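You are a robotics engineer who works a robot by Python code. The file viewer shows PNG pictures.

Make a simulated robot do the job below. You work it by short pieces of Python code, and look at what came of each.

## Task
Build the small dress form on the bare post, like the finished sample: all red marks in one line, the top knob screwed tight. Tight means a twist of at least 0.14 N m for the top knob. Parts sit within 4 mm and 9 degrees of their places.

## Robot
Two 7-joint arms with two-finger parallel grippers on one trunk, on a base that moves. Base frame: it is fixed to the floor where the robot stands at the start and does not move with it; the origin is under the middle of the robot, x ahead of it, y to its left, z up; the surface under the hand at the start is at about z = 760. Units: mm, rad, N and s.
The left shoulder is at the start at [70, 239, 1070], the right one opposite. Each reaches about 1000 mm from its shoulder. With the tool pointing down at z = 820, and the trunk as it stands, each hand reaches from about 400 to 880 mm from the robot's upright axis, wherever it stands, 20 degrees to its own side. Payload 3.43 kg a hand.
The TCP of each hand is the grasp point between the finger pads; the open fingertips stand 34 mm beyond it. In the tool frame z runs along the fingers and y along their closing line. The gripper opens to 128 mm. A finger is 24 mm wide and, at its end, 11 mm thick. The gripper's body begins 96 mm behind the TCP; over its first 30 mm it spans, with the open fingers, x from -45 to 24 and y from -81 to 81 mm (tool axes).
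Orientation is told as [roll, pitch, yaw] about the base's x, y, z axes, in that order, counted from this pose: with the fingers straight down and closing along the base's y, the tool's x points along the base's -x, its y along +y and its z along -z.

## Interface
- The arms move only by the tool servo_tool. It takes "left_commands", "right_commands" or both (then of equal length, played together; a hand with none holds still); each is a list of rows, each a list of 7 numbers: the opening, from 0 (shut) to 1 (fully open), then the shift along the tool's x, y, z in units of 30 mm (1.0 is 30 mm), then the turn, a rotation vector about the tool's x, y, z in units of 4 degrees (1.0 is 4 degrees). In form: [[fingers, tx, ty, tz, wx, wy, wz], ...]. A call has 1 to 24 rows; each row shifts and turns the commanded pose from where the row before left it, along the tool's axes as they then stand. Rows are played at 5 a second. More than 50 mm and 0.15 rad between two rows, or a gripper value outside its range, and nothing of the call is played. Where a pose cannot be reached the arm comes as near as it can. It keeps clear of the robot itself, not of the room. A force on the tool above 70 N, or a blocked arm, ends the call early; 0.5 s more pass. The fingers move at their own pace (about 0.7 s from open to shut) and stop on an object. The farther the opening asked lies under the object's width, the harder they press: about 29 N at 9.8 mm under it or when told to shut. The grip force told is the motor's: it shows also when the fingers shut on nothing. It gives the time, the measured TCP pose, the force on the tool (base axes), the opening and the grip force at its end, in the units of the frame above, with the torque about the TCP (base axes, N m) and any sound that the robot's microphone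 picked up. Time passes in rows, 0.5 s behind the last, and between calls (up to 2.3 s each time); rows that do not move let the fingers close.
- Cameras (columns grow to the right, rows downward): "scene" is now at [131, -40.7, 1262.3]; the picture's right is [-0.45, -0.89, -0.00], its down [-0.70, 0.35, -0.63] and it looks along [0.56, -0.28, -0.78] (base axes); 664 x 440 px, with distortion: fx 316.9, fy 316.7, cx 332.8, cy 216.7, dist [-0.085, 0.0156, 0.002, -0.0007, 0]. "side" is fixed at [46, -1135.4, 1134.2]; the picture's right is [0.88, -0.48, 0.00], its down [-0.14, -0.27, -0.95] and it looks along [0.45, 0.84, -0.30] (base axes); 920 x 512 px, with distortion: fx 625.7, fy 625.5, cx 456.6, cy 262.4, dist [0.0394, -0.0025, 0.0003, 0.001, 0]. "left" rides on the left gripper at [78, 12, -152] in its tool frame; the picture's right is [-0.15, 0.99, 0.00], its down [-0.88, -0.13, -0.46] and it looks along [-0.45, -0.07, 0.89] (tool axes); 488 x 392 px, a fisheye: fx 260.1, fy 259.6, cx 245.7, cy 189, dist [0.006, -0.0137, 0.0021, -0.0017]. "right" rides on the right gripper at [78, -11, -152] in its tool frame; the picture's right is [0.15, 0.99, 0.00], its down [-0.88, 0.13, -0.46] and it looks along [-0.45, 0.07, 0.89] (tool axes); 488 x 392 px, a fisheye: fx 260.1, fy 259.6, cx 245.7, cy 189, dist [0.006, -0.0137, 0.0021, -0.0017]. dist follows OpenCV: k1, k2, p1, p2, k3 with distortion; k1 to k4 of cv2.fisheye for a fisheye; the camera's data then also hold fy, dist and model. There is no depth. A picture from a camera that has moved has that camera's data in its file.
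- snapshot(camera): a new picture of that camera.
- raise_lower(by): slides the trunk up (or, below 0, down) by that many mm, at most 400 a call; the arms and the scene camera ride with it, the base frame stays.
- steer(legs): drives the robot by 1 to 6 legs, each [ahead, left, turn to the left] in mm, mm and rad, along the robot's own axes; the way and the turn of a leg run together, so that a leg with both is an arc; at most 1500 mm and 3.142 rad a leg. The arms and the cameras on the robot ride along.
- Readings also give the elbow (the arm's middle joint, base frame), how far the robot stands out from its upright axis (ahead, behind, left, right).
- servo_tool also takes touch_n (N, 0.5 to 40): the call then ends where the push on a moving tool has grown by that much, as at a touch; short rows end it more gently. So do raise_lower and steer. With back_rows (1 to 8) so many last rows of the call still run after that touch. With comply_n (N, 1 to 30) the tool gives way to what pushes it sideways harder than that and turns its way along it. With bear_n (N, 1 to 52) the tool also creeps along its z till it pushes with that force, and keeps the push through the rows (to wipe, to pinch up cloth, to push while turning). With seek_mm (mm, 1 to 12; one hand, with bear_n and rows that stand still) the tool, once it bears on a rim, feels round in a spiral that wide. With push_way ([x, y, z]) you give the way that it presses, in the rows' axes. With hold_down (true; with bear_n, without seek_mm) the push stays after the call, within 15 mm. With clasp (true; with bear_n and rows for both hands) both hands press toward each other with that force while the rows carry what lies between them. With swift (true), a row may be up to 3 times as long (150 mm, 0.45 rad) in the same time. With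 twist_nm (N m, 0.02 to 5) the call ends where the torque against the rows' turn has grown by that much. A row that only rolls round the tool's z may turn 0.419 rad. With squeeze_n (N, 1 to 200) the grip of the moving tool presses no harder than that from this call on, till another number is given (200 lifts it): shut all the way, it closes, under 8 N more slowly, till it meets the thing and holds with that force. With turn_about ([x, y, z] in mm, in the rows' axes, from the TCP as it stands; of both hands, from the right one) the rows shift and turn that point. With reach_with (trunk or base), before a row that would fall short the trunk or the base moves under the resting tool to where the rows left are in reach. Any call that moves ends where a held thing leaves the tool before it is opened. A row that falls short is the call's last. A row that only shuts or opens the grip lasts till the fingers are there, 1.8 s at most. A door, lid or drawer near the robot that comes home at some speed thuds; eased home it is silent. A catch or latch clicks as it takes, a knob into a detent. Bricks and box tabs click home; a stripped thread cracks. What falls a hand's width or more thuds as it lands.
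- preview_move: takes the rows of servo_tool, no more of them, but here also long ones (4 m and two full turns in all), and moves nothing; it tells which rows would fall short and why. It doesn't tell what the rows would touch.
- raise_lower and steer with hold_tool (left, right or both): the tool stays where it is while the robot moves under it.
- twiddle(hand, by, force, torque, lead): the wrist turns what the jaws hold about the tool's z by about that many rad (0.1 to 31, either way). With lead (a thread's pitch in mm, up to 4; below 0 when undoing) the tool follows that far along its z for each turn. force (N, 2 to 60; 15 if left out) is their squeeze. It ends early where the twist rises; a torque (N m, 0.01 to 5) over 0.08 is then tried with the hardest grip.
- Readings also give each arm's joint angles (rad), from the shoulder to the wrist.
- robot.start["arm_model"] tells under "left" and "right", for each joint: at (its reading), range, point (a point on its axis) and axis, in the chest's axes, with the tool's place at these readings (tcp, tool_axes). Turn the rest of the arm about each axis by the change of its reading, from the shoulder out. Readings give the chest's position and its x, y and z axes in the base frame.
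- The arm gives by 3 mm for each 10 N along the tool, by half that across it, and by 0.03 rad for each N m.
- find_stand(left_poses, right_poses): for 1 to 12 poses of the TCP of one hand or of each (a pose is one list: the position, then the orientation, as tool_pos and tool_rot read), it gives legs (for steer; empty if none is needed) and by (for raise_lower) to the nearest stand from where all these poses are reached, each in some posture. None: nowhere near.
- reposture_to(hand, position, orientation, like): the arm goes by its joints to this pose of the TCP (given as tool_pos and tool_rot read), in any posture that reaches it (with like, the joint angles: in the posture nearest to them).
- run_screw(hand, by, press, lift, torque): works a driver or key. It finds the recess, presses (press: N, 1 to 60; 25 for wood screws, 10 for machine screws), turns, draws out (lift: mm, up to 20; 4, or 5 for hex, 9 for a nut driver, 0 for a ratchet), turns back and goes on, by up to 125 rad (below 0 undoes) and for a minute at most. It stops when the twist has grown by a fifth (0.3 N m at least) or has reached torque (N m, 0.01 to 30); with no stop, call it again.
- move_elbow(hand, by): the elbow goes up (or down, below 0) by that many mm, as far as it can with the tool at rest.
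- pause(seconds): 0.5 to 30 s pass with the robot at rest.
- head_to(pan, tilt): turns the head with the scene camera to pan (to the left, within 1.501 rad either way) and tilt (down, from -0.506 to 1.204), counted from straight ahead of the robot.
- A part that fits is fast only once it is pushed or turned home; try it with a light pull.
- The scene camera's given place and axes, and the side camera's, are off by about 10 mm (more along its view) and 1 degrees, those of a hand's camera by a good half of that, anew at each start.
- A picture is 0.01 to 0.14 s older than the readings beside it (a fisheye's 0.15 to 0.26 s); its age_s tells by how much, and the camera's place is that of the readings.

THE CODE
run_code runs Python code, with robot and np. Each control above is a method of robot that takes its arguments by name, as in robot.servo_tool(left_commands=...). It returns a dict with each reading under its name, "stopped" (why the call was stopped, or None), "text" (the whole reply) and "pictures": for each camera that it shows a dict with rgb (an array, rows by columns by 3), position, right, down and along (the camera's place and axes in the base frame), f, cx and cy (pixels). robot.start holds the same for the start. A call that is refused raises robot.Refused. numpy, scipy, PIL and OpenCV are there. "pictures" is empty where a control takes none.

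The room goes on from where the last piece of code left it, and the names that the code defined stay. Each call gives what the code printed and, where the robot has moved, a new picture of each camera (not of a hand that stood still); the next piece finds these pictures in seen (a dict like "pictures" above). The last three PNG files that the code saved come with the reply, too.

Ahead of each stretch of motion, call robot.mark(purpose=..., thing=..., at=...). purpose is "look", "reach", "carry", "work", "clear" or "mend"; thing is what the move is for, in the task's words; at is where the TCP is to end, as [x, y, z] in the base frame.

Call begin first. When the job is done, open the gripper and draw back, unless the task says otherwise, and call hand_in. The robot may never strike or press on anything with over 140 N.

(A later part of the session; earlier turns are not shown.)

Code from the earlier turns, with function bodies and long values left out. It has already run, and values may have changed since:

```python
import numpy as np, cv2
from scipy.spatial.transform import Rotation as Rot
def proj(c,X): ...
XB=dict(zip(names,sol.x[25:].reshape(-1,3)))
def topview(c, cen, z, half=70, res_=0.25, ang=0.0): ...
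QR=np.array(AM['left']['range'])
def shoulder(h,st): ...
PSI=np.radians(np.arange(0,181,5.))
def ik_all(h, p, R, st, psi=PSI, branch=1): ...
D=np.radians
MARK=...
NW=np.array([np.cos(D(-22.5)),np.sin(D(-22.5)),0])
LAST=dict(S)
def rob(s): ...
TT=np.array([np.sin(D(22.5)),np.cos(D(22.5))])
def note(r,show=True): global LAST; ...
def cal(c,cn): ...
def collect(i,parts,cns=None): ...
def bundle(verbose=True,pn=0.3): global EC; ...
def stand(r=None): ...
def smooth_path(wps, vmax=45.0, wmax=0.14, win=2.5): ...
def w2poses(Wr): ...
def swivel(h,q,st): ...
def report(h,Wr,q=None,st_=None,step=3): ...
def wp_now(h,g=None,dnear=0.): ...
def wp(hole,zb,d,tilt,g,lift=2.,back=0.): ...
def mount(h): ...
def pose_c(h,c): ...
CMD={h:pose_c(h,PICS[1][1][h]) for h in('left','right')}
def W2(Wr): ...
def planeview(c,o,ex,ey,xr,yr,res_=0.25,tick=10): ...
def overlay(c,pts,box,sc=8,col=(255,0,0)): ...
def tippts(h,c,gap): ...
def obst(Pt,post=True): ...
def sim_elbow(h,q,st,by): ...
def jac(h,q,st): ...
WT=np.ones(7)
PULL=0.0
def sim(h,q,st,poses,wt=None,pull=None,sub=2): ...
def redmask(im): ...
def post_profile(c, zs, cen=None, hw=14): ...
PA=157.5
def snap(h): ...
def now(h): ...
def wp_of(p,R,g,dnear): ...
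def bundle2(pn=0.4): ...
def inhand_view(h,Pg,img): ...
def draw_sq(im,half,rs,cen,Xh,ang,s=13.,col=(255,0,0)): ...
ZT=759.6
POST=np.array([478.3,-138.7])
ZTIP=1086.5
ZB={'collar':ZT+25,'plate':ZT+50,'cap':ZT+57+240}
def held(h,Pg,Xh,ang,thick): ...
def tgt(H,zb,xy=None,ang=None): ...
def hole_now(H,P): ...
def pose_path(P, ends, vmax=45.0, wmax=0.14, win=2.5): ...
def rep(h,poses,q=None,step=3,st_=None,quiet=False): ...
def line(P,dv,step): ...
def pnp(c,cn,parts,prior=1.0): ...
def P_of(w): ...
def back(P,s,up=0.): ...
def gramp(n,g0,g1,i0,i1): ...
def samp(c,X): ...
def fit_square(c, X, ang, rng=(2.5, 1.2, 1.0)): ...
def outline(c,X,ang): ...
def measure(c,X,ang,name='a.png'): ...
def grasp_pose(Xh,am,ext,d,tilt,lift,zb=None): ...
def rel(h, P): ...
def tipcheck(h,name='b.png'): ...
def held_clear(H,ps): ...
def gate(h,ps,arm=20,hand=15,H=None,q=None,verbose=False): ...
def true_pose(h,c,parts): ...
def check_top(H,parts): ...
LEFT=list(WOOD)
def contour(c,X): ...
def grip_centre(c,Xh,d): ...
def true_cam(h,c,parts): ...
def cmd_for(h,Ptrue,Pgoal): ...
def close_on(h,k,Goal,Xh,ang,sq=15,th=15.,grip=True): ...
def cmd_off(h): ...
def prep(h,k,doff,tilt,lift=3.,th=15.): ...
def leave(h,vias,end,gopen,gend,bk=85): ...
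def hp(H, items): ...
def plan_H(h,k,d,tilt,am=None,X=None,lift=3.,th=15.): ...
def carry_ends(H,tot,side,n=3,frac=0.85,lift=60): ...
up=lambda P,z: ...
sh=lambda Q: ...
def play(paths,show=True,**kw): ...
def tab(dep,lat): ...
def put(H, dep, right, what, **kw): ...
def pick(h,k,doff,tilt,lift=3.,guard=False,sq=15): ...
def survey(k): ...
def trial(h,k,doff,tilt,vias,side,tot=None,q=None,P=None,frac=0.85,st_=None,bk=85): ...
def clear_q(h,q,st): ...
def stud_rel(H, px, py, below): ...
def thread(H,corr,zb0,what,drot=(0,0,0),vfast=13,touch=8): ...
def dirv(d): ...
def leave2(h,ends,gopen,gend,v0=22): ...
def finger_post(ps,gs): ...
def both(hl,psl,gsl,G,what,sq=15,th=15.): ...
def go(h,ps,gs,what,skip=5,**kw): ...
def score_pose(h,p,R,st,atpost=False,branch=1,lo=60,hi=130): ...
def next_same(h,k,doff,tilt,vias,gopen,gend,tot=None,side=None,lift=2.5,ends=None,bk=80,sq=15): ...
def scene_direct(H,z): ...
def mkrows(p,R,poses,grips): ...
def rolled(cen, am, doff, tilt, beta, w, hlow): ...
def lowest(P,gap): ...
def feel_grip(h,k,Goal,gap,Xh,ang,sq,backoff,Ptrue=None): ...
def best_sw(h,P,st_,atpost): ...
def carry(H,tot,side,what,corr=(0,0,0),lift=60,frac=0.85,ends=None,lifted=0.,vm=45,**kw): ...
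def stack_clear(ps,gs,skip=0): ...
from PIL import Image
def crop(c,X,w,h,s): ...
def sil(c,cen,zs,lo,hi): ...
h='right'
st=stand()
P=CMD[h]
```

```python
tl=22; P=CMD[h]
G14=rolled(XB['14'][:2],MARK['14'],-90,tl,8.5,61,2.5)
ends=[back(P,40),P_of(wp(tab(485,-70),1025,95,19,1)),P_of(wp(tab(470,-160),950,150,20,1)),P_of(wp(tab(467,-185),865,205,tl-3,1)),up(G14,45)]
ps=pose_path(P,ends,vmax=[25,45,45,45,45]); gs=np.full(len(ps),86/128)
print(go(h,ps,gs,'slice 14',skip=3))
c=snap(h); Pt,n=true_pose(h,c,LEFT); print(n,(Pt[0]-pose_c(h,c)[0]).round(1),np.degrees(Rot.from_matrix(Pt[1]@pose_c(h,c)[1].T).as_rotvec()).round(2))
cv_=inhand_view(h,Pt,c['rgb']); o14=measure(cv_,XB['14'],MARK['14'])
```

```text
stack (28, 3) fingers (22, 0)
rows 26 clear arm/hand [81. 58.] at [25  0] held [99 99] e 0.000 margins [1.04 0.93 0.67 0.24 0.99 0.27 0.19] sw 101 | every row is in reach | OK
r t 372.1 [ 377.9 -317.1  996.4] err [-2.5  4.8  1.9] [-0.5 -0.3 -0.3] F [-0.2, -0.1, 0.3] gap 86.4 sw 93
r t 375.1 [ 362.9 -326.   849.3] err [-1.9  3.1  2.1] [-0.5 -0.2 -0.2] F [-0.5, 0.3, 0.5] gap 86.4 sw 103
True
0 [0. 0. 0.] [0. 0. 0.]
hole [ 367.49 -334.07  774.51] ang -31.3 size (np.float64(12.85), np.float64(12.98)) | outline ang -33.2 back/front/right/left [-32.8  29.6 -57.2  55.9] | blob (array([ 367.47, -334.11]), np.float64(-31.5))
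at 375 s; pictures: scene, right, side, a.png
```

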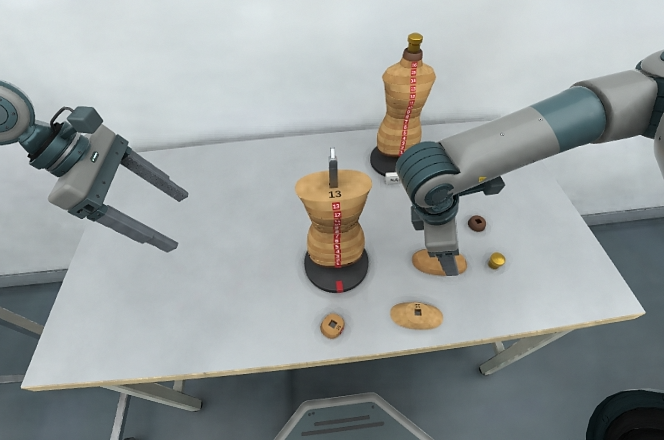

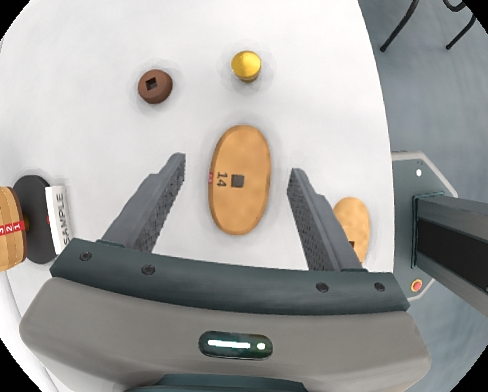

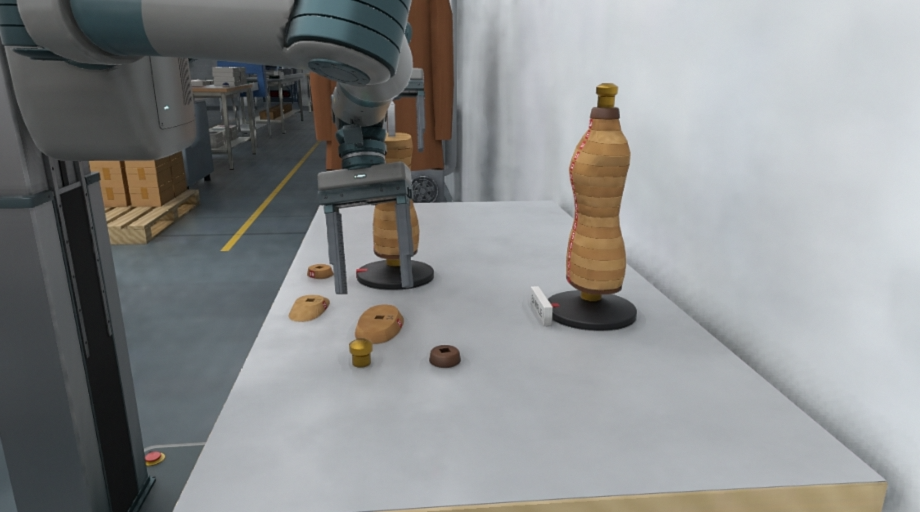

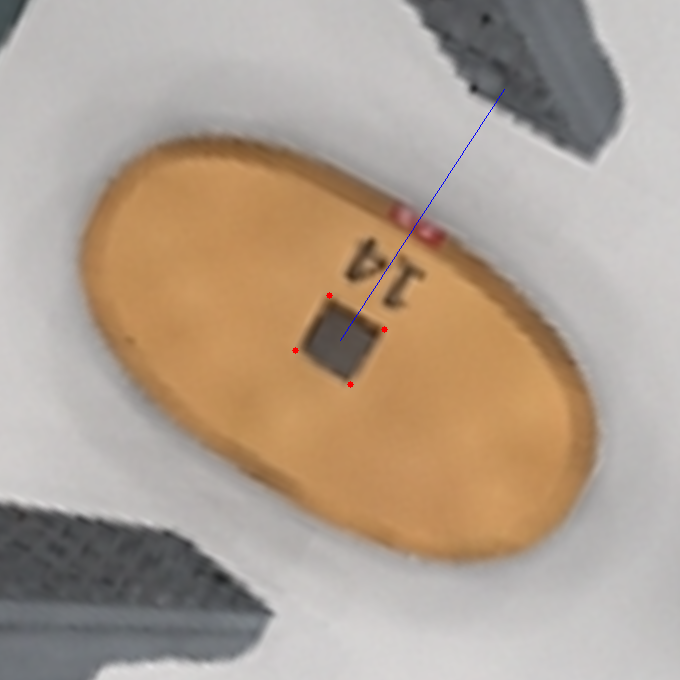

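```python
def avg(cn,n=8):
    L=[snap(cn) for _ in range(n)]; c=dict(L[0]); c['rgb']=np.mean([i['rgb'] for i in L],0).astype(np.float32); return c
ca=avg(h); cva=inhand_view(h,Pt,ca['rgb']); X14=o14[0]; a14=o14[2]
def prof(c,X,ang,offs,hw=45):
    f=np.array([*dirv(ang),0]); s=np.array([-f[1],f[0],0]); us=np.arange(-hw,hw+.01,0.1)
    Pn=X+us[None,:,None]*f+np.array(offs)[:,None,None]*s
    uv=proj(c,Pn.reshape(-1,3)).reshape(len(offs),-1,2).astype(np.float32)
    return us,cv2.remap(np.ascontiguousarray(c['rgb']).astype(np.float32),uv[...,0],uv[...,1],cv2.INTER_CUBIC)
f=np.array([*dirv(a14),0]); print('cam rel: front',((cva['position']-X14)@f).round(1),'height',(cva['position'][2]-X14[2]).round(1))
for offs in (np.arange(-13,-8,1.),np.arange(9,14,1.),np.arange(-3,4,1.)):
    us,g=prof(cva,X14,a14,offs); g=g.mean(0)
    for lo,hi in((-38,-24),(20,35)):
        k=np.where((us>=lo)&(us<=hi))[0][::7]; print(offs.mean(),' '.join('%.1f:%d/%d'%(us[i],g[i,0],g[i,2]) for i in k))
im=topview({**cva,'rgb':np.clip((ca['rgb']-90)*2.0,0,255).astype(np.uint8)},X14,X14[2],66,0.12,D(a14)); 
for t in range(-40,41,5): cv2.line(im,(540,int((66-t)/0.12)),(548,int((66-t)/0.12)),(0,0,255),1)
Image.fromarray(im[180:930]).save('a.png')
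```

```text
cam rel: front -32.3 height 258.6
-11.0 -38.0:178/173 -37.3:178/173 -36.6:176/171 -35.9:172/168 -35.2:167/161 -34.5:164/156 -33.8:165/146 -33.1:163/130 -32.4:160/110 -31.7:159/90 -31.0:162/80 -30.3:169/78 -29.6:176/80 -28.9:183/85 -28.2:189/89 -27.5:193/92 -26.8:194/92 -26.1:193/91 -25.4:193/91 -24.7:193/91
-11.0 20.0:205/98 20.7:205/98 21.4:205/98 22.1:206/99 22.8:204/100 23.5:196/95 24.2:179/84 24.9:161/72 25.6:148/63 26.3:141/60 27.0:137/61 27.7:127/60 28.4:129/75 29.1:141/103 29.8:150/127 30.5:157/145 31.2:158/151 31.9:158/154 32.6:163/159 33.3:168/164 34.0:171/167 34.7:174/169
11.0 -38.0:180/174 -37.3:178/173 -36.6:175/170 -35.9:169/165 -35.2:164/159 -34.5:160/154 -33.8:160/147 -33.1:157/129 -32.4:152/106 -31.7:156/92 -31.0:164/83 -30.3:169/80 -29.6:173/78 -28.9:181/83 -28.2:190/89 -27.5:194/90 -26.8:194/89 -26.1:193/88 -25.4:192/87 -24.7:191/86
11.0 20.0:194/94 20.7:193/92 21.4:192/92 22.1:192/93 22.8:190/94 23.5:184/91 24.2:160/73 24.9:140/58 25.6:141/62 26.3:138/63 27.0:132/64 27.7:128/67 28.4:124/75 29.1:132/99 29.8:154/133 30.5:160/149 31.2:156/150 31.9:159/155 32.6:164/161 33.3:170/167 34.0:173/170 34.7:175/172
0.0 -38.0:180/175 -37.3:180/175 -36.6:176/171 -35.9:170/166 -35.2:165/159 -34.5:164/155 -33.8:163/145 -33.1:155/123 -32.4:138/89 -31.7:137/73 -31.0:146/71 -30.3:150/68 -29.6:157/71 -28.9:169/78 -28.2:185/88 -27.5:195/94 -26.8:197/94 -26.1:197/92 -25.4:197/92 -24.7:197/93
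0.0 20.0:170/84 20.7:177/85 21.4:190/93 22.1:199/98 22.8:198/96 23.5:193/93 24.2:183/88 24.9:166/75 25.6:146/60 26.3:148/68 27.0:161/88 27.7:160/94 28.4:153/98 29.1:147/106 29.8:147/120 30.5:151/135 31.2:150/142 31.9:151/146 32.6:155/152 33.3:161/158 34.0:167/163 34.7:171/167
at 375 s; pictures: a.png
```

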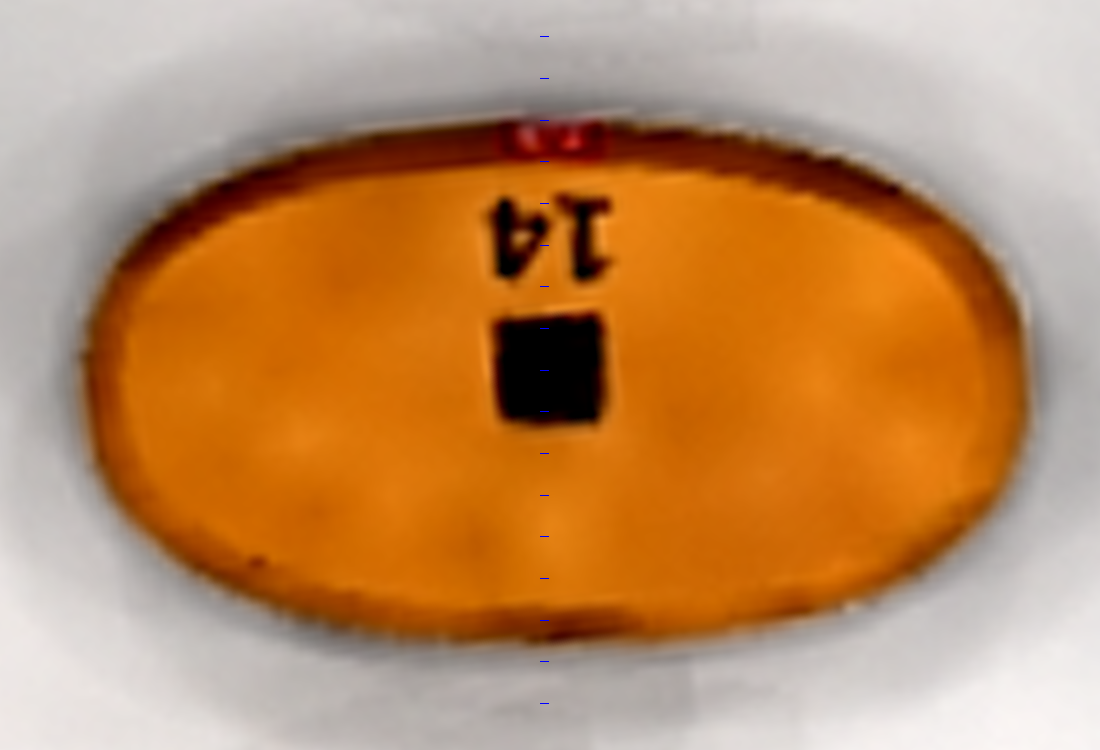

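```python
st=stand()
for lat in(-100,-180,-230,-280):
  for tilt in(22,30):
    G=rolled(tab(310,lat),PA,-90,tilt,-5,64,2.5); o=ik_all('right',G[0],G[1],st)
    s=score_pose('right',G[0],G[1],st,lo=20,hi=170)
    print(lat,tilt,[ (round(np.degrees(PSI[i])),round(float(s[i]),2)) for i in range(14,28,2)],o[0][20].round(2))
```

```text
-100 22 [(70, -0.15), (80, -0.15), (90, -0.15), (100, -0.15), (110, -0.15), (120, -0.15), (130, -0.15)] [ 1.    1.1  -1.73  2.66 -2.39  1.13  0.04]
-100 30 [(70, -0.1), (80, -0.1), (90, -0.1), (100, -0.1), (110, -0.1), (120, -0.1), (130, -0.1)] [ 0.73  1.22 -1.46  2.61 -2.29  0.95 -0.19]
-180 22 [(70, -0.09), (80, -0.09), (90, -0.09), (100, -0.09), (110, -0.09), (120, -0.09), (130, -0.14)] [ 0.28  1.35 -0.91  2.6  -2.15  1.07 -0.41]
-180 30 [(70, -0.01), (80, -0.01), (90, -0.01), (100, -0.01), (110, -0.01), (120, -0.01), (130, -0.05)] [-0.22  1.35 -0.4   2.52 -1.97  0.94 -0.67]
-230 22 [(70, -0.02), (80, -0.02), (90, -0.02), (100, -0.02), (110, -0.02), (120, -0.02), (130, -0.02)] [-0.45  1.36 -0.12  2.53 -1.99  1.06 -0.68]
-230 30 [(70, 0.07), (80, 0.07), (90, 0.07), (100, 0.07), (110, 0.07), (120, 0.07), (130, 0.07)] [-0.72  1.31  0.16  2.44 -1.78  0.96 -0.93]
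-280 22 [(70, 0.07), (80, 0.07), (90, 0.07), (100, 0.07), (110, 0.05), (120, 0.07), (130, 0.07)] [-0.89  1.31  0.38  2.44 -1.84  1.06 -0.92]
-280 30 [(70, 0.16), (80, 0.16), (90, 0.16), (100, 0.16), (110, 0.09), (120, 0.16), (130, 0.16)] [-0.97  1.26  0.47  2.35 -1.63  1.   -1.15]
at 375 s; pictures: none, as the robot has not moved
```

```python
a14=-32.2; cen=X14[:2]-2.4*dirv(a14)
G14=rolled(cen,a14,-90,22,8.,60,2.5)
robot.mark(purpose='reach',thing='slice 14',at=G14[0].round().tolist())
H=feel_grip(h,'14',G14,69,X14,a14,8,0.8,Ptrue=Pt)
print(H and (H['t'].round(2),H['ang'],H['a1']),LAST['right_finger_gap'],LAST['right_gripper_force'],LAST['right_ft_force'])
```

```text
open tip over table 0.9
rows 11 clear arm/hand [ 81. 112.] at [0 0] held [99 99] e 0.000 margins [1.42 1.03 0.56 0.24 0.89 0.32 0.16] sw 105 | every row is in reach | OK
r t 378.5 [ 364.3 -326.9  801.3] err [-2.2  1.9  2.1] [-0.7  0.1 -0.3] F [0.5, -0.7, 0.8] gap 69.1 sw 104
NOTE stopped in row 11 (right hand): the force on the tool changed by as much as {}
touch at -0.2 from the expected table
r t 379.6 [ 365.7 -327.5  801.8] err [-0.7  1.3  1.7] [-0.6  0.1 -0.4] F [-0.5, -1.6, 2.9] gap 58.3 sw 104
hole [ 367.48 -333.34  774.6 ] ang -35.0 size (np.float64(12.85), np.float64(12.91)) | outline ang -34.6 back/front/right/left [-32.7  28.4 -57.5  55.7] | blob (array([ 367.58, -333.36]), np.float64(-34.8))
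(array([-6.77, -3.16, 27.42]), np.float64(-34.578359039185514), np.float64(-34.97576900555869)) 58.3 5.7 [-0.5, -1.6, 2.9]
at 380 s; pictures: scene, right, side, b.png
```

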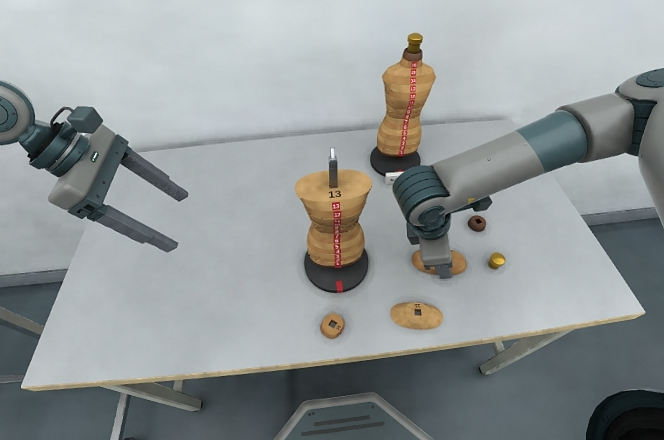

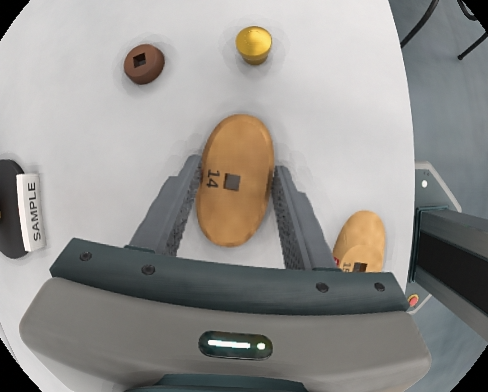

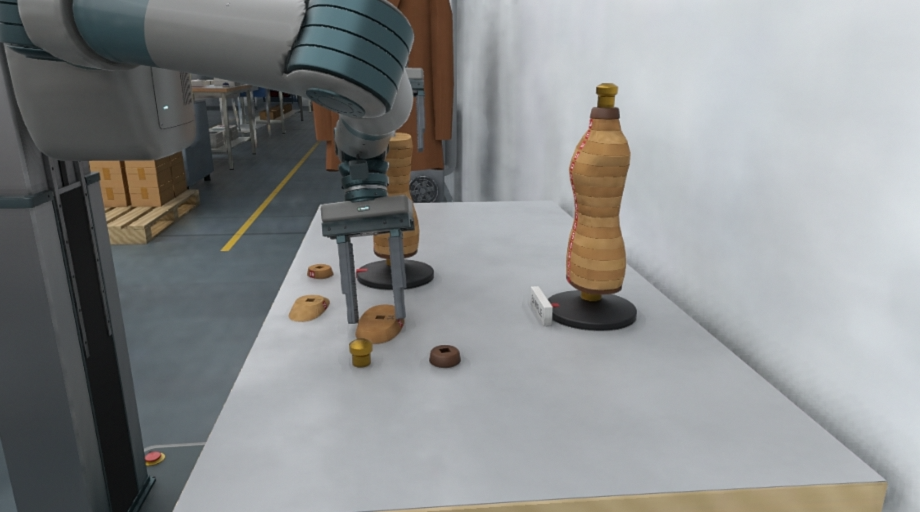

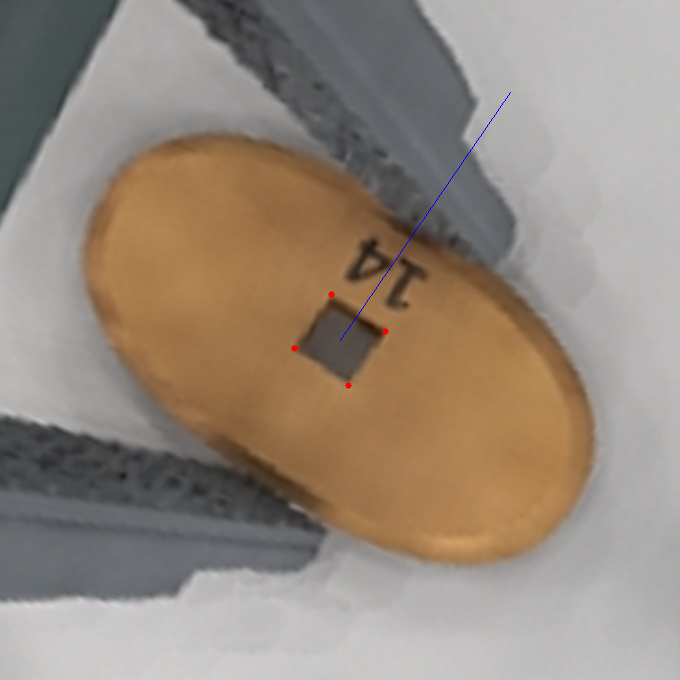

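```python
robot.mark(purpose='carry',thing='slice 14',at=(CMD[h][0]+[0,0,3]).round().tolist())
g=(58.3-3.5)/128; P=CMD[h]
r=play({h:([up(P,1.5),up(P,3.),up(P,3.)],[g]*3)}); print(r['right_gripper_force'],r['right_ft_force'])
c=snap(h); print(measure(inhand_view(h,H['Pg'],c['rgb']),H['Xh'],H['ang'],'b.png')[0]-H['Xh'])
Image.fromarray(crop(cal(snap('side'),'side'),[*X14[:2],775],90,60,10)).save('a.png')
```

```text
r t 380.5 [ 364.7 -328.   805.2] err [-1.7  0.9  2.1] [-0.3 -0.1 -0.4] F [-0.8, -0.1, 1.9] gap 56.3 sw 104
2.3 [-0.8, -0.1, 1.9]
hole [ 367.17 -333.89  774.6 ] ang -34.0 size (np.float64(12.65), np.float64(12.98)) | outline ang -33.8 back/front/right/left [-32.   27.7 -56.5  54.9] | blob (array([ 367.28, -333.84]), np.float64(-33.7))
[-0.307 -0.55   0.   ]
at 381 s; pictures: scene, side, b.png, a.png
```

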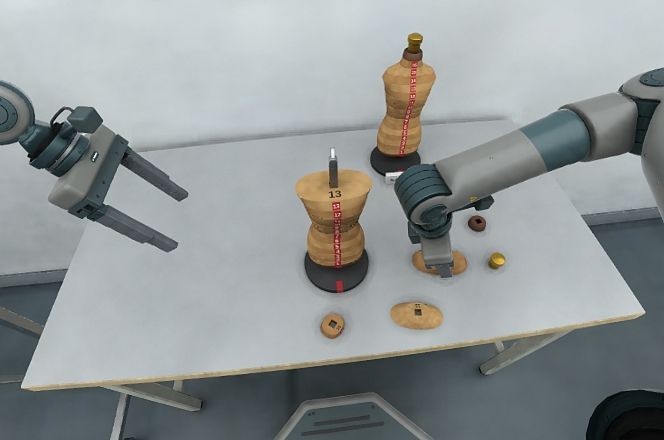

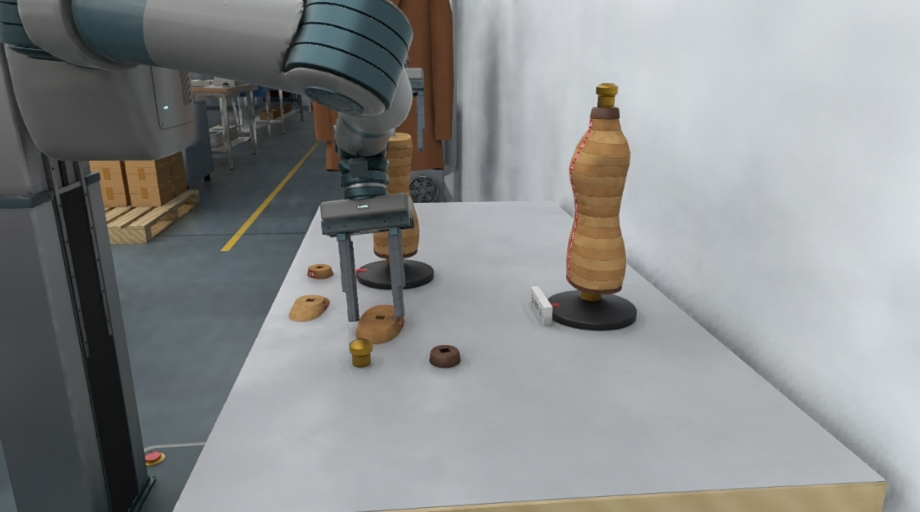

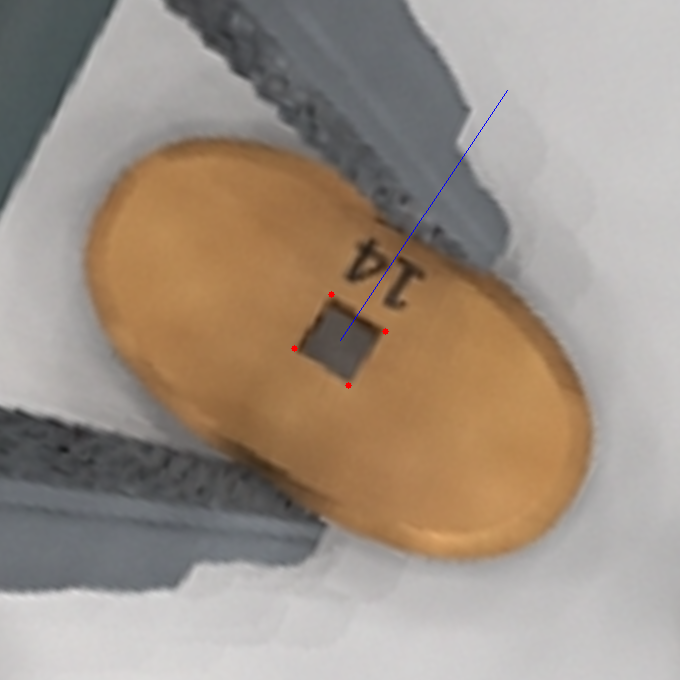

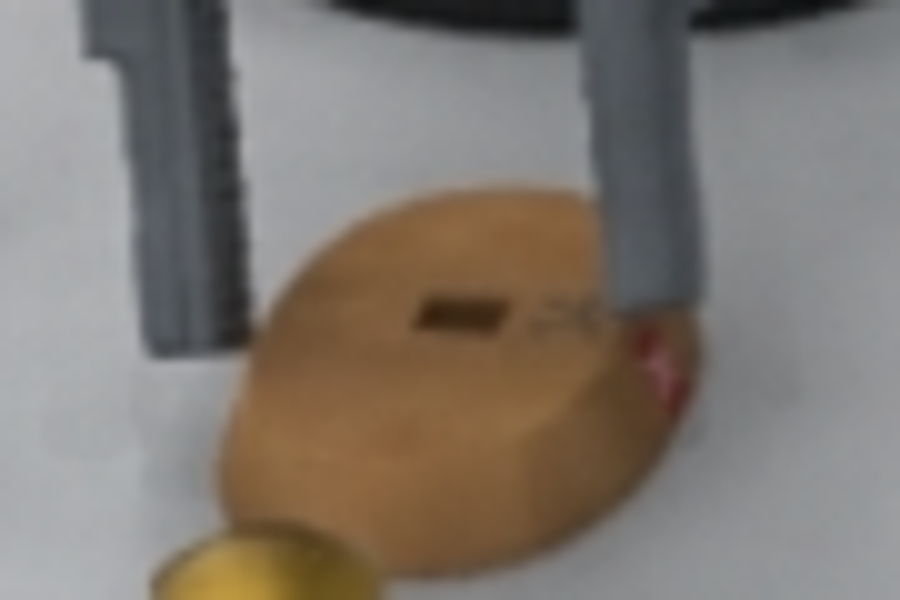

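```python
st=stand(); print(shoulder('right',st).round(), (shoulder('right',st)[:2]@NW[:2]).round(), (shoulder('right',st)[:2]@TT).round())
poses={'14now':CMD[h],'14edge':rolled(tab(309,-220),PA,-90,22,-5,64,2.5),
 '14top':P_of(wp(POST,1095,67.5,22,1)),'14seat':P_of(wp(POST,ZB['14'],67.5,22,1)),
 '15pick':rolled(XB['15'][:2],MARK['15'],-90,22,8,52,2.5),'15edge':rolled(tab(306,-100),-22.5,-90,22,10,52,2.5),
 '15edgeL':rolled(tab(304,-130),PA,-90,22,-10,52,2.5),
 '16pick':P_of(wp(XB['16'][:2],ZT,120,15,1)),'cap':P_of(wp((400,-480),ZT,82,15,1)),'knob':P_of(wp((302,-435),ZT+15,67,0,1)),'knobtop':P_of(wp(POST,1105,67,0,1))}
for dz in(0,80,120,160,200):
    s_=st[:3]+(st[3]+dz,); print('trunk +',dz)
    for k,G in poses.items():
        s=score_pose('right',G[0],G[1],s_,atpost='top' in k or 'seat' in k,lo=20,hi=170); o=ik_all('right',G[0],G[1],s_)
        print('  %-8s'%k,' '.join('%5.2f'%s[i] for i in range(14,27,2)),o[0][20].round(2) if o else None)
```

```text
[  22. -183. 1186.] 90.0 -161.0
trunk + 0
  14now    -0.14 -0.04  0.05  0.13  0.19  0.25  0.13 [ 1.41  0.65 -1.91  2.22 -1.98  1.71 -2.88]
  14edge   -0.03 -0.03 -0.03 -0.03 -0.03 -0.04 -0.03 [-0.33  1.36 -0.25  2.55 -2.02  1.06 -0.63]
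  14top     0.38  0.44  0.44  0.44  0.44  0.44  0.36 [ 2.02  0.58 -1.64  2.07 -1.12  1.17 -0.11]
  14seat    0.37  0.37  0.37  0.37  0.37  0.37  0.32 [ 1.88  0.59 -1.7   2.14 -1.31  1.08 -0.05]
  15pick   -0.20 -0.05  0.11  0.11  0.11  0.11  0.11 [ 1.4   0.35 -2.02  2.4  -1.89  1.73 -2.34]
  15edge   -0.28 -0.13 -0.08 -0.08 -0.08 -0.08 -0.08 [ 1.35  0.25 -2.14  2.59 -2.03  1.83 -2.23]
  15edgeL  -0.19 -0.19 -0.19 -0.19 -0.19 -0.19 -0.19 [ 0.62  1.23 -1.37  2.7  -2.46  1.15 -0.13]
  16pick    0.29  0.29  0.29  0.29  0.29  0.29  0.21 [ 1.45  0.32 -1.96  2.22 -1.79  1.09 -0.57]
  cap       0.40  0.54  0.69  0.74  0.53  0.23 -0.00 [ 1.34  1.11 -1.69  1.77 -1.49  1.17 -1.22]
  knob      0.21  0.28  0.28  0.28  0.28  0.09  0.06 [ 1.32  1.22 -1.72  2.24 -1.88  1.33 -0.51]
  knobtop  -0.03  0.12  0.27  0.41  0.55  0.59  0.53 [ 1.99  0.36 -1.54  1.93 -1.14  1.6   0.01]
trunk + 80
  14now    -0.05 -0.10  0.00  0.10  0.18  0.25  0.10 [ 1.26  0.62 -1.95  2.1  -2.14  1.64 -2.9 ]
  14edge    0.12  0.12  0.12  0.12  0.12  0.12  0.12 [-0.27  1.24 -0.47  2.39 -2.16  1.   -0.72]
  14top     0.37  0.37  0.37  0.37  0.37  0.37  0.32 [ 1.88  0.59 -1.7   2.14 -1.31  1.09 -0.05]
  14seat    0.34  0.34  0.34  0.34  0.34  0.34  0.27 [ 1.74  0.58 -1.77  2.17 -1.51  1.02 -0.  ]
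  15pick   -0.09  0.05  0.19  0.25  0.25  0.17  0.06 [ 1.27  0.34 -2.12  2.26 -2.07  1.67 -2.4 ]
  15edge   -0.14 -0.02  0.08  0.08  0.08  0.07 -0.03 [ 1.23  0.27 -2.26  2.43 -2.24  1.77 -2.32]
  15edgeL  -0.01 -0.01 -0.01 -0.01 -0.01 -0.01 -0.10 [ 0.36  1.16 -1.29  2.52 -2.61  1.04 -0.23]
  16pick    0.32  0.32  0.32  0.32  0.32  0.24  0.12 [ 1.32  0.31 -2.04  2.1  -1.92  1.03 -0.62]
  cap       0.49  0.63  0.77  0.85  0.65  0.36  0.12 [ 1.12  1.05 -1.59  1.66 -1.58  1.09 -1.27]
  knob      0.32  0.39  0.39  0.39  0.39  0.25 -0.00 [ 1.02  1.17 -1.57  2.13 -2.04  1.26 -0.53]
  knobtop   0.03  0.19  0.34  0.50  0.50  0.50  0.47 [ 1.88  0.36 -1.62  2.01 -1.28  1.51  0.07]
trunk + 120
  14now    -0.02 -0.13 -0.02  0.08  0.17  0.24  0.09 [ 1.19  0.61 -1.96  2.02 -2.2   1.6  -2.92]
  14edge    0.21  0.21  0.21  0.21  0.21  0.21  0.21 [-0.24  1.19 -0.55  2.3  -2.21  0.96 -0.76]
  14top     0.35  0.35  0.35  0.35  0.35  0.35  0.29 [ 1.81  0.59 -1.73  2.16 -1.41  1.05 -0.03]
  14seat    0.35  0.35  0.35  0.35  0.35  0.35  0.24 [ 1.66  0.58 -1.8   2.16 -1.61  0.99  0.01]
  15pick   -0.02  0.11  0.24  0.33  0.27  0.14  0.02 [ 1.21  0.34 -2.16  2.18 -2.14  1.63 -2.43]
  15edge   -0.06  0.05  0.16  0.18  0.14  0.02 -0.08 [ 1.17  0.27 -2.3   2.34 -2.31  1.72 -2.36]
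  15edgeL   0.09  0.09  0.09  0.09  0.09 -0.01 -0.15 [ 0.29  1.13 -1.28  2.42 -2.65  0.98 -0.27]
  16pick    0.32  0.32  0.32  0.32  0.32  0.21  0.08 [ 1.26  0.3  -2.08  2.02 -1.97  0.99 -0.65]
  cap       0.55  0.68  0.81  0.92  0.71  0.43  0.18 [ 1.03  1.01 -1.55  1.59 -1.61  1.06 -1.31]
  knob      0.38  0.46  0.46  0.46  0.46  0.33  0.07 [ 0.9   1.13 -1.52  2.06 -2.1   1.23 -0.55]
  knobtop   0.06  0.22  0.38  0.48  0.48  0.48  0.44 [ 1.82  0.36 -1.66  2.04 -1.36  1.47  0.09]
trunk + 160
  14now     0.01 -0.12 -0.05  0.06  0.16  0.23  0.08 [ 1.13  0.58 -1.97  1.94 -2.26  1.55 -2.94]
  14edge    0.31  0.31  0.31  0.31  0.31  0.31  0.31 [-0.22  1.14 -0.62  2.21 -2.24  0.91 -0.81]
  14top     0.34  0.34  0.34  0.34  0.34  0.34  0.27 [ 1.74  0.58 -1.77  2.17 -1.51  1.02 -0.01]
  14seat    0.37  0.37  0.37  0.37  0.37  0.37  0.22 [ 1.59  0.57 -1.83  2.15 -1.7   0.97  0.02]
  15pick    0.06  0.17  0.29  0.38  0.23  0.10 -0.02 [ 1.15  0.33 -2.19  2.09 -2.2   1.59 -2.46]
  15edge    0.03  0.12  0.22  0.23  0.10 -0.02 -0.12 [ 1.12  0.27 -2.34  2.24 -2.38  1.67 -2.39]
  15edgeL   0.19  0.19  0.19  0.17  0.07 -0.05 -0.19 [ 0.24  1.08 -1.28  2.32 -2.69  0.91 -0.3 ]
  16pick    0.32  0.32  0.32  0.32  0.31  0.17  0.05 [ 1.2   0.28 -2.11  1.94 -2.01  0.95 -0.69]
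  cap       0.60  0.73  0.86  0.99  0.76  0.48  0.24 [ 0.95  0.96 -1.52  1.51 -1.63  1.02 -1.35]
  knob      0.45  0.54  0.54  0.54  0.54  0.40  0.14 [ 0.81  1.09 -1.49  1.98 -2.16  1.18 -0.57]
  knobtop   0.09  0.25  0.41  0.46  0.46  0.46  0.41 [ 1.76  0.36 -1.7   2.05 -1.44  1.43  0.11]
trunk + 200
  14now     0.03 -0.09 -0.07  0.04  0.14  0.23  0.07 [ 1.06  0.56 -1.98  1.84 -2.31  1.5  -2.96]
  14edge    0.41  0.41  0.41  0.41  0.41  0.41  0.32 [-0.19  1.08 -0.69  2.1  -2.26  0.86 -0.86]
  14top     0.35  0.35  0.35  0.35  0.35  0.35  0.24 [ 1.67  0.58 -1.8   2.17 -1.6   1.    0.01]
  14seat    0.40  0.40  0.40  0.40  0.40  0.35  0.19 [ 1.52  0.56 -1.86  2.12 -1.79  0.94  0.02]
  15pick    0.14  0.24  0.35  0.35  0.21  0.08 -0.05 [ 1.09  0.31 -2.21  1.99 -2.26  1.53 -2.49]
  15edge    0.12  0.20  0.29  0.20  0.07 -0.05 -0.16 [ 1.06  0.26 -2.37  2.13 -2.43  1.61 -2.42]
  15edgeL   0.30  0.28  0.22  0.14  0.04 -0.09 -0.23 [ 0.21  1.04 -1.29  2.21 -2.72  0.84 -0.32]
  16pick    0.32  0.32  0.32  0.32  0.28  0.15  0.02 [ 1.14  0.26 -2.14  1.84 -2.03  0.9  -0.73]
  cap       0.66  0.78  0.90  1.03  0.80  0.54  0.30 [ 0.88  0.91 -1.5   1.41 -1.64  0.98 -1.41]
  knob      0.50  0.56  0.62  0.63  0.63  0.46  0.20 [ 0.73  1.04 -1.46  1.89 -2.2   1.13 -0.6 ]
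  knobtop   0.12  0.28  0.44  0.46  0.46  0.46  0.37 [ 1.7   0.35 -1.74  2.05 -1.53  1.4   0.12]
at 381 s; pictures: none, as the robot has not moved
```

```python
st=stand(); st2=st[:3]+(st[3]+150,)
q=sim(h,LAST[h+'_joint angles'],st,line(CMD[h],[0,0,-150],15))[-1,:7]; print(q.round(2))
Xs=H['Xh'].copy(); a_s=-34.0
Gd=rolled(Xs[:2]-0.5*dirv(a_s),a_s,-90,22,0.,62,4.5); Hd=held(h,Gd,Xs,a_s,15.); Hd['rad']=60
dep0,lat0=Xs[:2]@NW[:2],Xs[:2]@TT; print(dep0,lat0)
items=[(tab(445,-185),ZT,a_s-55),(tab(400,-212),ZT,a_s-115),(tab(345,-224),ZT,PA-360+5),(tab(309,-224),ZT,PA-360)]
pd=pose_path(Gd,hp(Hd,items),vmax=[20,20,20,14],wmax=0.12)
q2=rep(h,pd,q,st_=st2)
an=np.linspace(0,2*np.pi,60); 
def ell(X,a,A,Bf,Bb): f=dirv(a); s=np.array([-f[1],f[0]]); return X[:2]+np.outer(np.cos(an)*np.where(np.cos(an)>0,Bf,Bb),f)+np.outer(np.sin(an)*A,s)
E15=ell(XB['15'],MARK['15'],54,27,30); KN=np.array([302,-435.])
d15=[];dk=[]
for P in pd:
    hb,a,_=hole_now(Hd,P); E=ell(hb,a,63,46,46); d15.append(np.linalg.norm(E[:,None]-E15[None],axis=2).min()); dk.append(np.linalg.norm(E-KN,axis=1).min()-15)
print(np.round(d15),np.round(dk))
Ge=rolled(tab(309,-224),PA,-90,22,-5,64,-2.5); He=held(h,Ge,np.array([*tab(309,-224),ZT+15]),PA,15.); He['rad']=60
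e2=hp(He,[(tab(312,-222),ZT+50,PA),(tab(400,-120),950,PA),(POST-85*TT-30*NW[:2],ZTIP+24,PA),(POST-13*TT,ZTIP+20,PA),(POST,ZTIP+8,PA)])
p2=pose_path(Ge,e2,vmax=[27,45,45,45,14]); print(held_clear(He,p2).min(0)); p2+=line(p2[-1],[0,0,-83],20)
rep(h,[Ge]+p2,q2,st_=st2,step=2)
```

```text
[ 1.24  0.55 -2.11  1.96 -2.2   1.47 -2.87]
467.0724830313107 -167.3391097459806
0 [ 369. -330.  800.] [ 1.33  0.5  -2.2   1.86 -1.97  1.33 -2.94] e0.000 sw114 [ 79. 111.]
3 [ 361. -333.  800.] [ 1.31  0.54 -2.14  1.82 -1.87  1.33 -2.77] e0.000 sw112 [ 96. 110.]
6 [ 352. -337.  800.] [ 1.28  0.61 -2.08  1.78 -1.76  1.3  -2.57] e0.000 sw110 [125. 110.]
9 [ 340. -342.  800.] [ 1.25  0.69 -2.03  1.76 -1.68  1.25 -2.35] e0.000 sw109 [159. 125.]
12 [ 322. -346.  800.] [ 1.21  0.79 -1.98  1.79 -1.63  1.17 -2.11] e0.000 sw109 [175. 160.]
15 [ 304. -350.  800.] [ 1.17  0.9  -1.95  1.84 -1.62  1.07 -1.85] e0.000 sw110 [206. 184.]
18 [ 283. -351.  800.] [ 1.13  1.01 -1.93  1.91 -1.65  0.93 -1.55] e0.000 sw112 [251. 198.]
21 [ 258. -348.  800.] [ 1.06  1.12 -1.92  2.01 -1.78  0.79 -1.18] e0.000 sw115 [298. 221.]
24 [ 232. -343.  800.] [ 0.96  1.21 -1.89  2.11 -2.01  0.67 -0.75] e0.000 sw119 [324. 251.]
27 [ 201. -331.  800.] [ 0.86  1.27 -1.87  2.18 -2.21  0.63 -0.51] e0.000 sw123 [343. 271.]
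28 [ 198. -330.  800.] [ 0.86  1.27 -1.87  2.19 -2.22  0.63 -0.49] e0.000 sw124 [344. 272.]
rows 29 min clear arm/hand [ 79. 108.] max e 0.000 limit margin [1.63 0.9  0.36 0.32 0.64 0.68 0.07] end sw 124
[55. 55. 54. 53. 52. 50. 48. 46. 44. 41. 38. 35. 32. 30. 28. 26. 25. 23. 21. 19. 17. 17. 17. 18. 19. 22. 26. 29. 30.] [42. 41. 39. 38. 38. 38. 38. 38. 38. 37. 35. 33. 30. 27. 23. 19. 15. 13. 13. 16. 21. 27. 34. 43. 52. 63. 75. 83. 86.]
[  8.    228.977]
0 [ 195. -328.  796.] [ 0.78  1.29 -1.84  2.21 -2.44  0.59 -0.37] e0.000 sw127 [353. 273.]
2 [ 197. -328.  815.] [ 0.81  1.32 -1.84  2.26 -2.41  0.62 -0.39] e0.000 sw125 [351. 272.]
4 [ 219. -317.  868.] [ 0.91  1.33 -1.8   2.37 -2.3   0.74 -0.38] e0.000 sw117 [327. 248.]
6 [ 269. -292.  928.] [ 1.04  1.25 -1.71  2.46 -2.16  0.92 -0.3 ] e0.000 sw105 [272. 196.]
8 [ 320. -266.  991.] [ 1.2   1.13 -1.62  2.48 -1.98  1.07 -0.21] e0.009 sw95 [223. 147.]
10 [ 362. -240. 1060.] [ 1.35  1.   -1.53  2.48 -1.8   1.19 -0.11] e0.000 sw89 [204. 107.]
12 [ 405. -212. 1124.] [ 1.49  0.86 -1.46  2.4  -1.64  1.26 -0.04] e0.000 sw86 [209.  78.]
14 [ 453. -168. 1142.] [ 1.53  0.68 -1.45  2.29 -1.63  1.28  0.03] e0.000 sw85 [189.  73.]
16 [ 473. -144. 1133.] [ 1.52  0.6  -1.47  2.24 -1.66  1.28  0.06] e0.000 sw85 [170.  72.]
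18 [ 474. -142. 1114.] [ 1.49  0.6  -1.49  2.24 -1.71  1.26  0.06] e0.000 sw86 [151.  72.]
20 [ 474. -142. 1081.] [ 1.43  0.6  -1.52  2.23 -1.79  1.24  0.05] e0.000 sw86 [120.  72.]
22 [ 474. -142. 1048.] [ 1.38  0.6  -1.56  2.22 -1.86  1.21  0.04] e0.000 sw86 [90. 61.]
rows 23 min clear arm/hand [90. 61.] max e 0.009 limit margin [1.43 1.   0.72 0.03 0.42 0.72 2.61] end sw 86
at 381 s; pictures: none, as the robot has not moved
```

```python
robot.mark(purpose='mend',thing='slice 14',at=CMD[h][0].round().tolist())
P0=now(h)
r=robot.raise_lower(by=150,hold_tool='right'); note(r); print(r['text'][-400:])
P1=now(h); print((P1[0]-P0[0]).round(1),np.degrees(Rot.from_matrix(P1[1]@P0[1].T).as_rotvec()).round(2),'sw',swivel(h,r[h+'_joint angles'],stand()))
CMD['left']=(CMD['left'][0]+[0,0,150],CMD['left'][1])
c=snap(h); print(measure(inhand_view(h,up(H['Pg'],3),c['rgb']),H['Xh'],H['ang'],'b.png')[0]-H['Xh'])
```

```text
{'stopped': None, 'time_s': 383.4, 'left_tool_pos': [596.2, 120.0, 1131.5], 'left_tool_rot': [0.002, 0.471, 1.179], 'left_ft_force': [-1.0, -1.2, -0.4], 'left_ft_torque': [0.0, 0.0, 0.04], 'left_finger_gap': 96.4, 'left_gripper_force': 0.0, 'left_joint angles': [2.075, 1.126, -2.182, 2.15, -1.15, 0.965, -0.754], 'left_elbow': [527.3, 531.5, 1417.6], 'right_tool_pos': [364.7, -327.4, 805.5], 'right_tool_rot': [-0.146, 0.381, 0.952], 'right_ft_force': [1.3, 0.1, 1.8], 'right_ft_torque': [0.0, -0.06, -0.01], 'right_finger_gap': 56.4, 'right_gripper_force': 3.7, 'right_joint angles': [1.246, 0.55, -2.108, 1.979, -2.201, 1.489, -2.843], 'right_elbow': [271.7, -505.6, 1197.4], 'robot x, y, heading': [50.4, 64.3, -0.396], 'chest position': [53.4, 64.0, 1334.7], 'head pan, tilt': [-0.101, 0.92]}
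.7
right_joint angles: [1.246, 0.55, -2.108, 1.979, -2.201, 1.489, -2.843]
right_elbow: [271.7, -505.6, 1197.4]
trunk travel left (down, up): [-817.0, 123.0]
robot x, y, heading: [50.4, 64.3, -0.396]
stands out: [549.0, 299.0, 699.0, 519.0]
chest position: [53.4, 64.0, 1334.7]
chest axes: [[0.9226, -0.3856, -0.0035], [0.3856, 0.9227, -0.0009], [0.0036, -0.0005, 1.0]]
head pan, tilt: [-0.101, 0.92]
[-1.7 -0.5  0.1] [-0.18  0.03  0.03] sw 107.03203112512399
hole [ 367.49 -334.13  774.6 ] ang -33.1 size (np.float64(12.83), np.float64(13.22)) | outline ang -33.6 back/front/right/left [-32.6  28.4 -57.4  55.9] | blob (array([ 367.54, -334.15]), np.float64(-32.9))
[ 0.008 -0.784  0.   ]
at 383 s; pictures: scene, left, side, b.png
```

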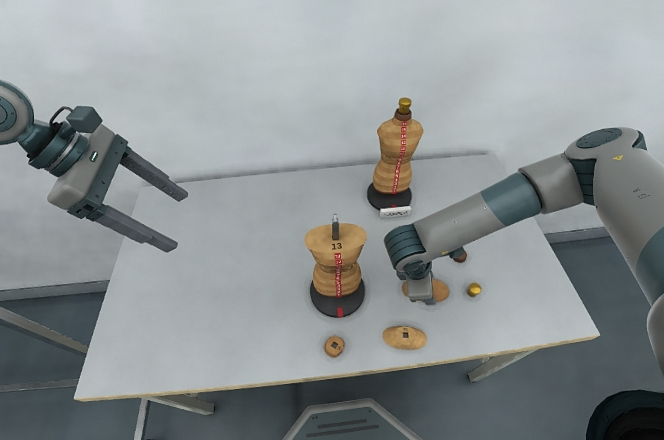

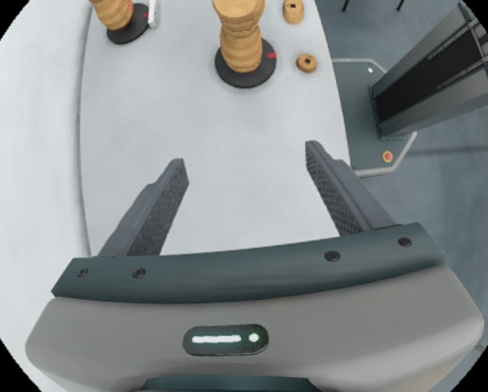

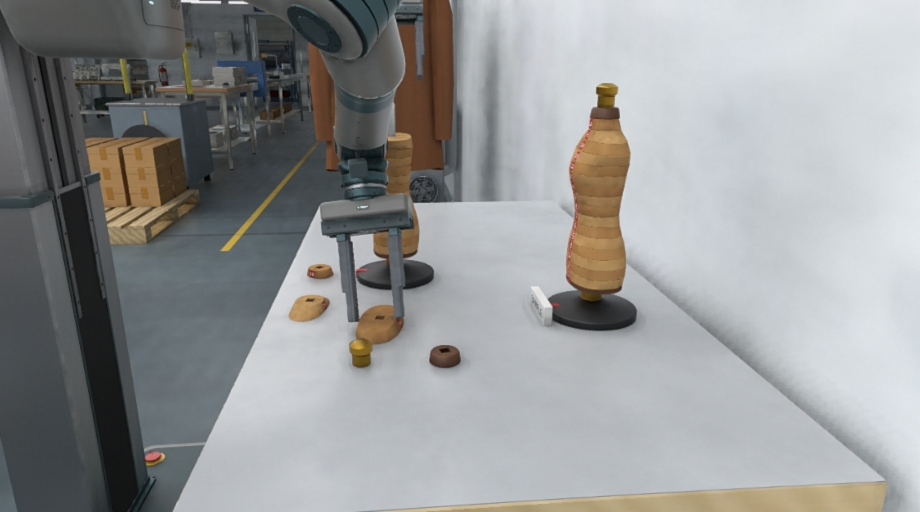

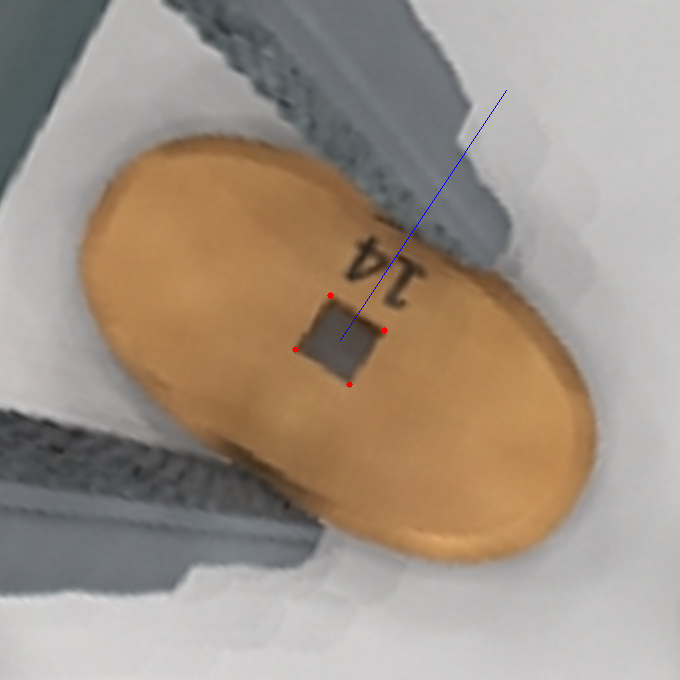

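```python
Pt=up(H['Pg'],3); cv_=inhand_view(h,Pt,c['rgb'])
def edge_depth(cv_,lats,d0=288,hw=22):
    out=[]; ds=np.arange(d0-hw,d0+hw,0.2)
    for lat in lats:
        X=np.array([[[*tab(d,lat+e),ZT] for d in ds] for e in range(-6,7,2)]); uv=proj(cv_,X.reshape(-1,3)).reshape(7,-1,2).astype(np.float32)
        g=cv2.remap(np.ascontiguousarray(cv_['rgb']).astype(np.float32),uv[...,0],uv[...,1],cv2.INTER_CUBIC).mean(0)[:,2]
        gr=np.gradient(cv2.GaussianBlur(g[None],(11,1),0)[0]); out.append(round(float(ds[gr.argmax()]),1))
    return out
print('hand',edge_depth(cv_,[-300,-260,-220,-180,-140]))
print('scene',edge_depth(cal(snap('scene'),'scene'),[-300,-260,-220,-180,-140,-100]))
Xs=np.array([367.5,-334.1,ZT+15]); a_s=-33.5
Gd=rolled(Xs[:2]-0.5*dirv(a_s),a_s,-90,22,0.,62,4.5); Gc=cmd_for(h,Pt,Gd); print((Gc[0]-Gd[0]).round(1),(Gc[0]-CMD[h][0]).round(1))
Hd=held(h,Gc,Xs,a_s,15.); Hd['rad']=60
items=[(tab(445,-185),ZT,a_s-55),(tab(398,-209),ZT,a_s-115),(tab(345,-224),ZT,PA-360+5),(tab(310,-224),ZT,PA-360)]
p0=[CMD[h]]+pose_path(CMD[h],[Gc],vmax=6,wmax=0.07,win=1.)
pd=pose_path(Gc,hp(Hd,items),vmax=[20,20,20,14],wmax=0.12)
print(len(p0),len(pd)); gate(h,p0+pd,hand=12)
```

```text
hand [293.6, 293.6, 293.4, 293.6, 293.6]
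scene [293.8, 292.0, 292.2, 286.6, 286.8, 287.2]
[ 2.7 -2.6 -1.8] [ 6.  -3.8 -4.7]
5 29
rows 34 clear arm/hand [ 80. 111.] at [2 7] held [99 99] e 0.000 margins [1.6  0.88 0.31 0.31 0.59 0.54 0.04] sw 125 | every row is in reach | OK
at 383 s; pictures: scene, side
```

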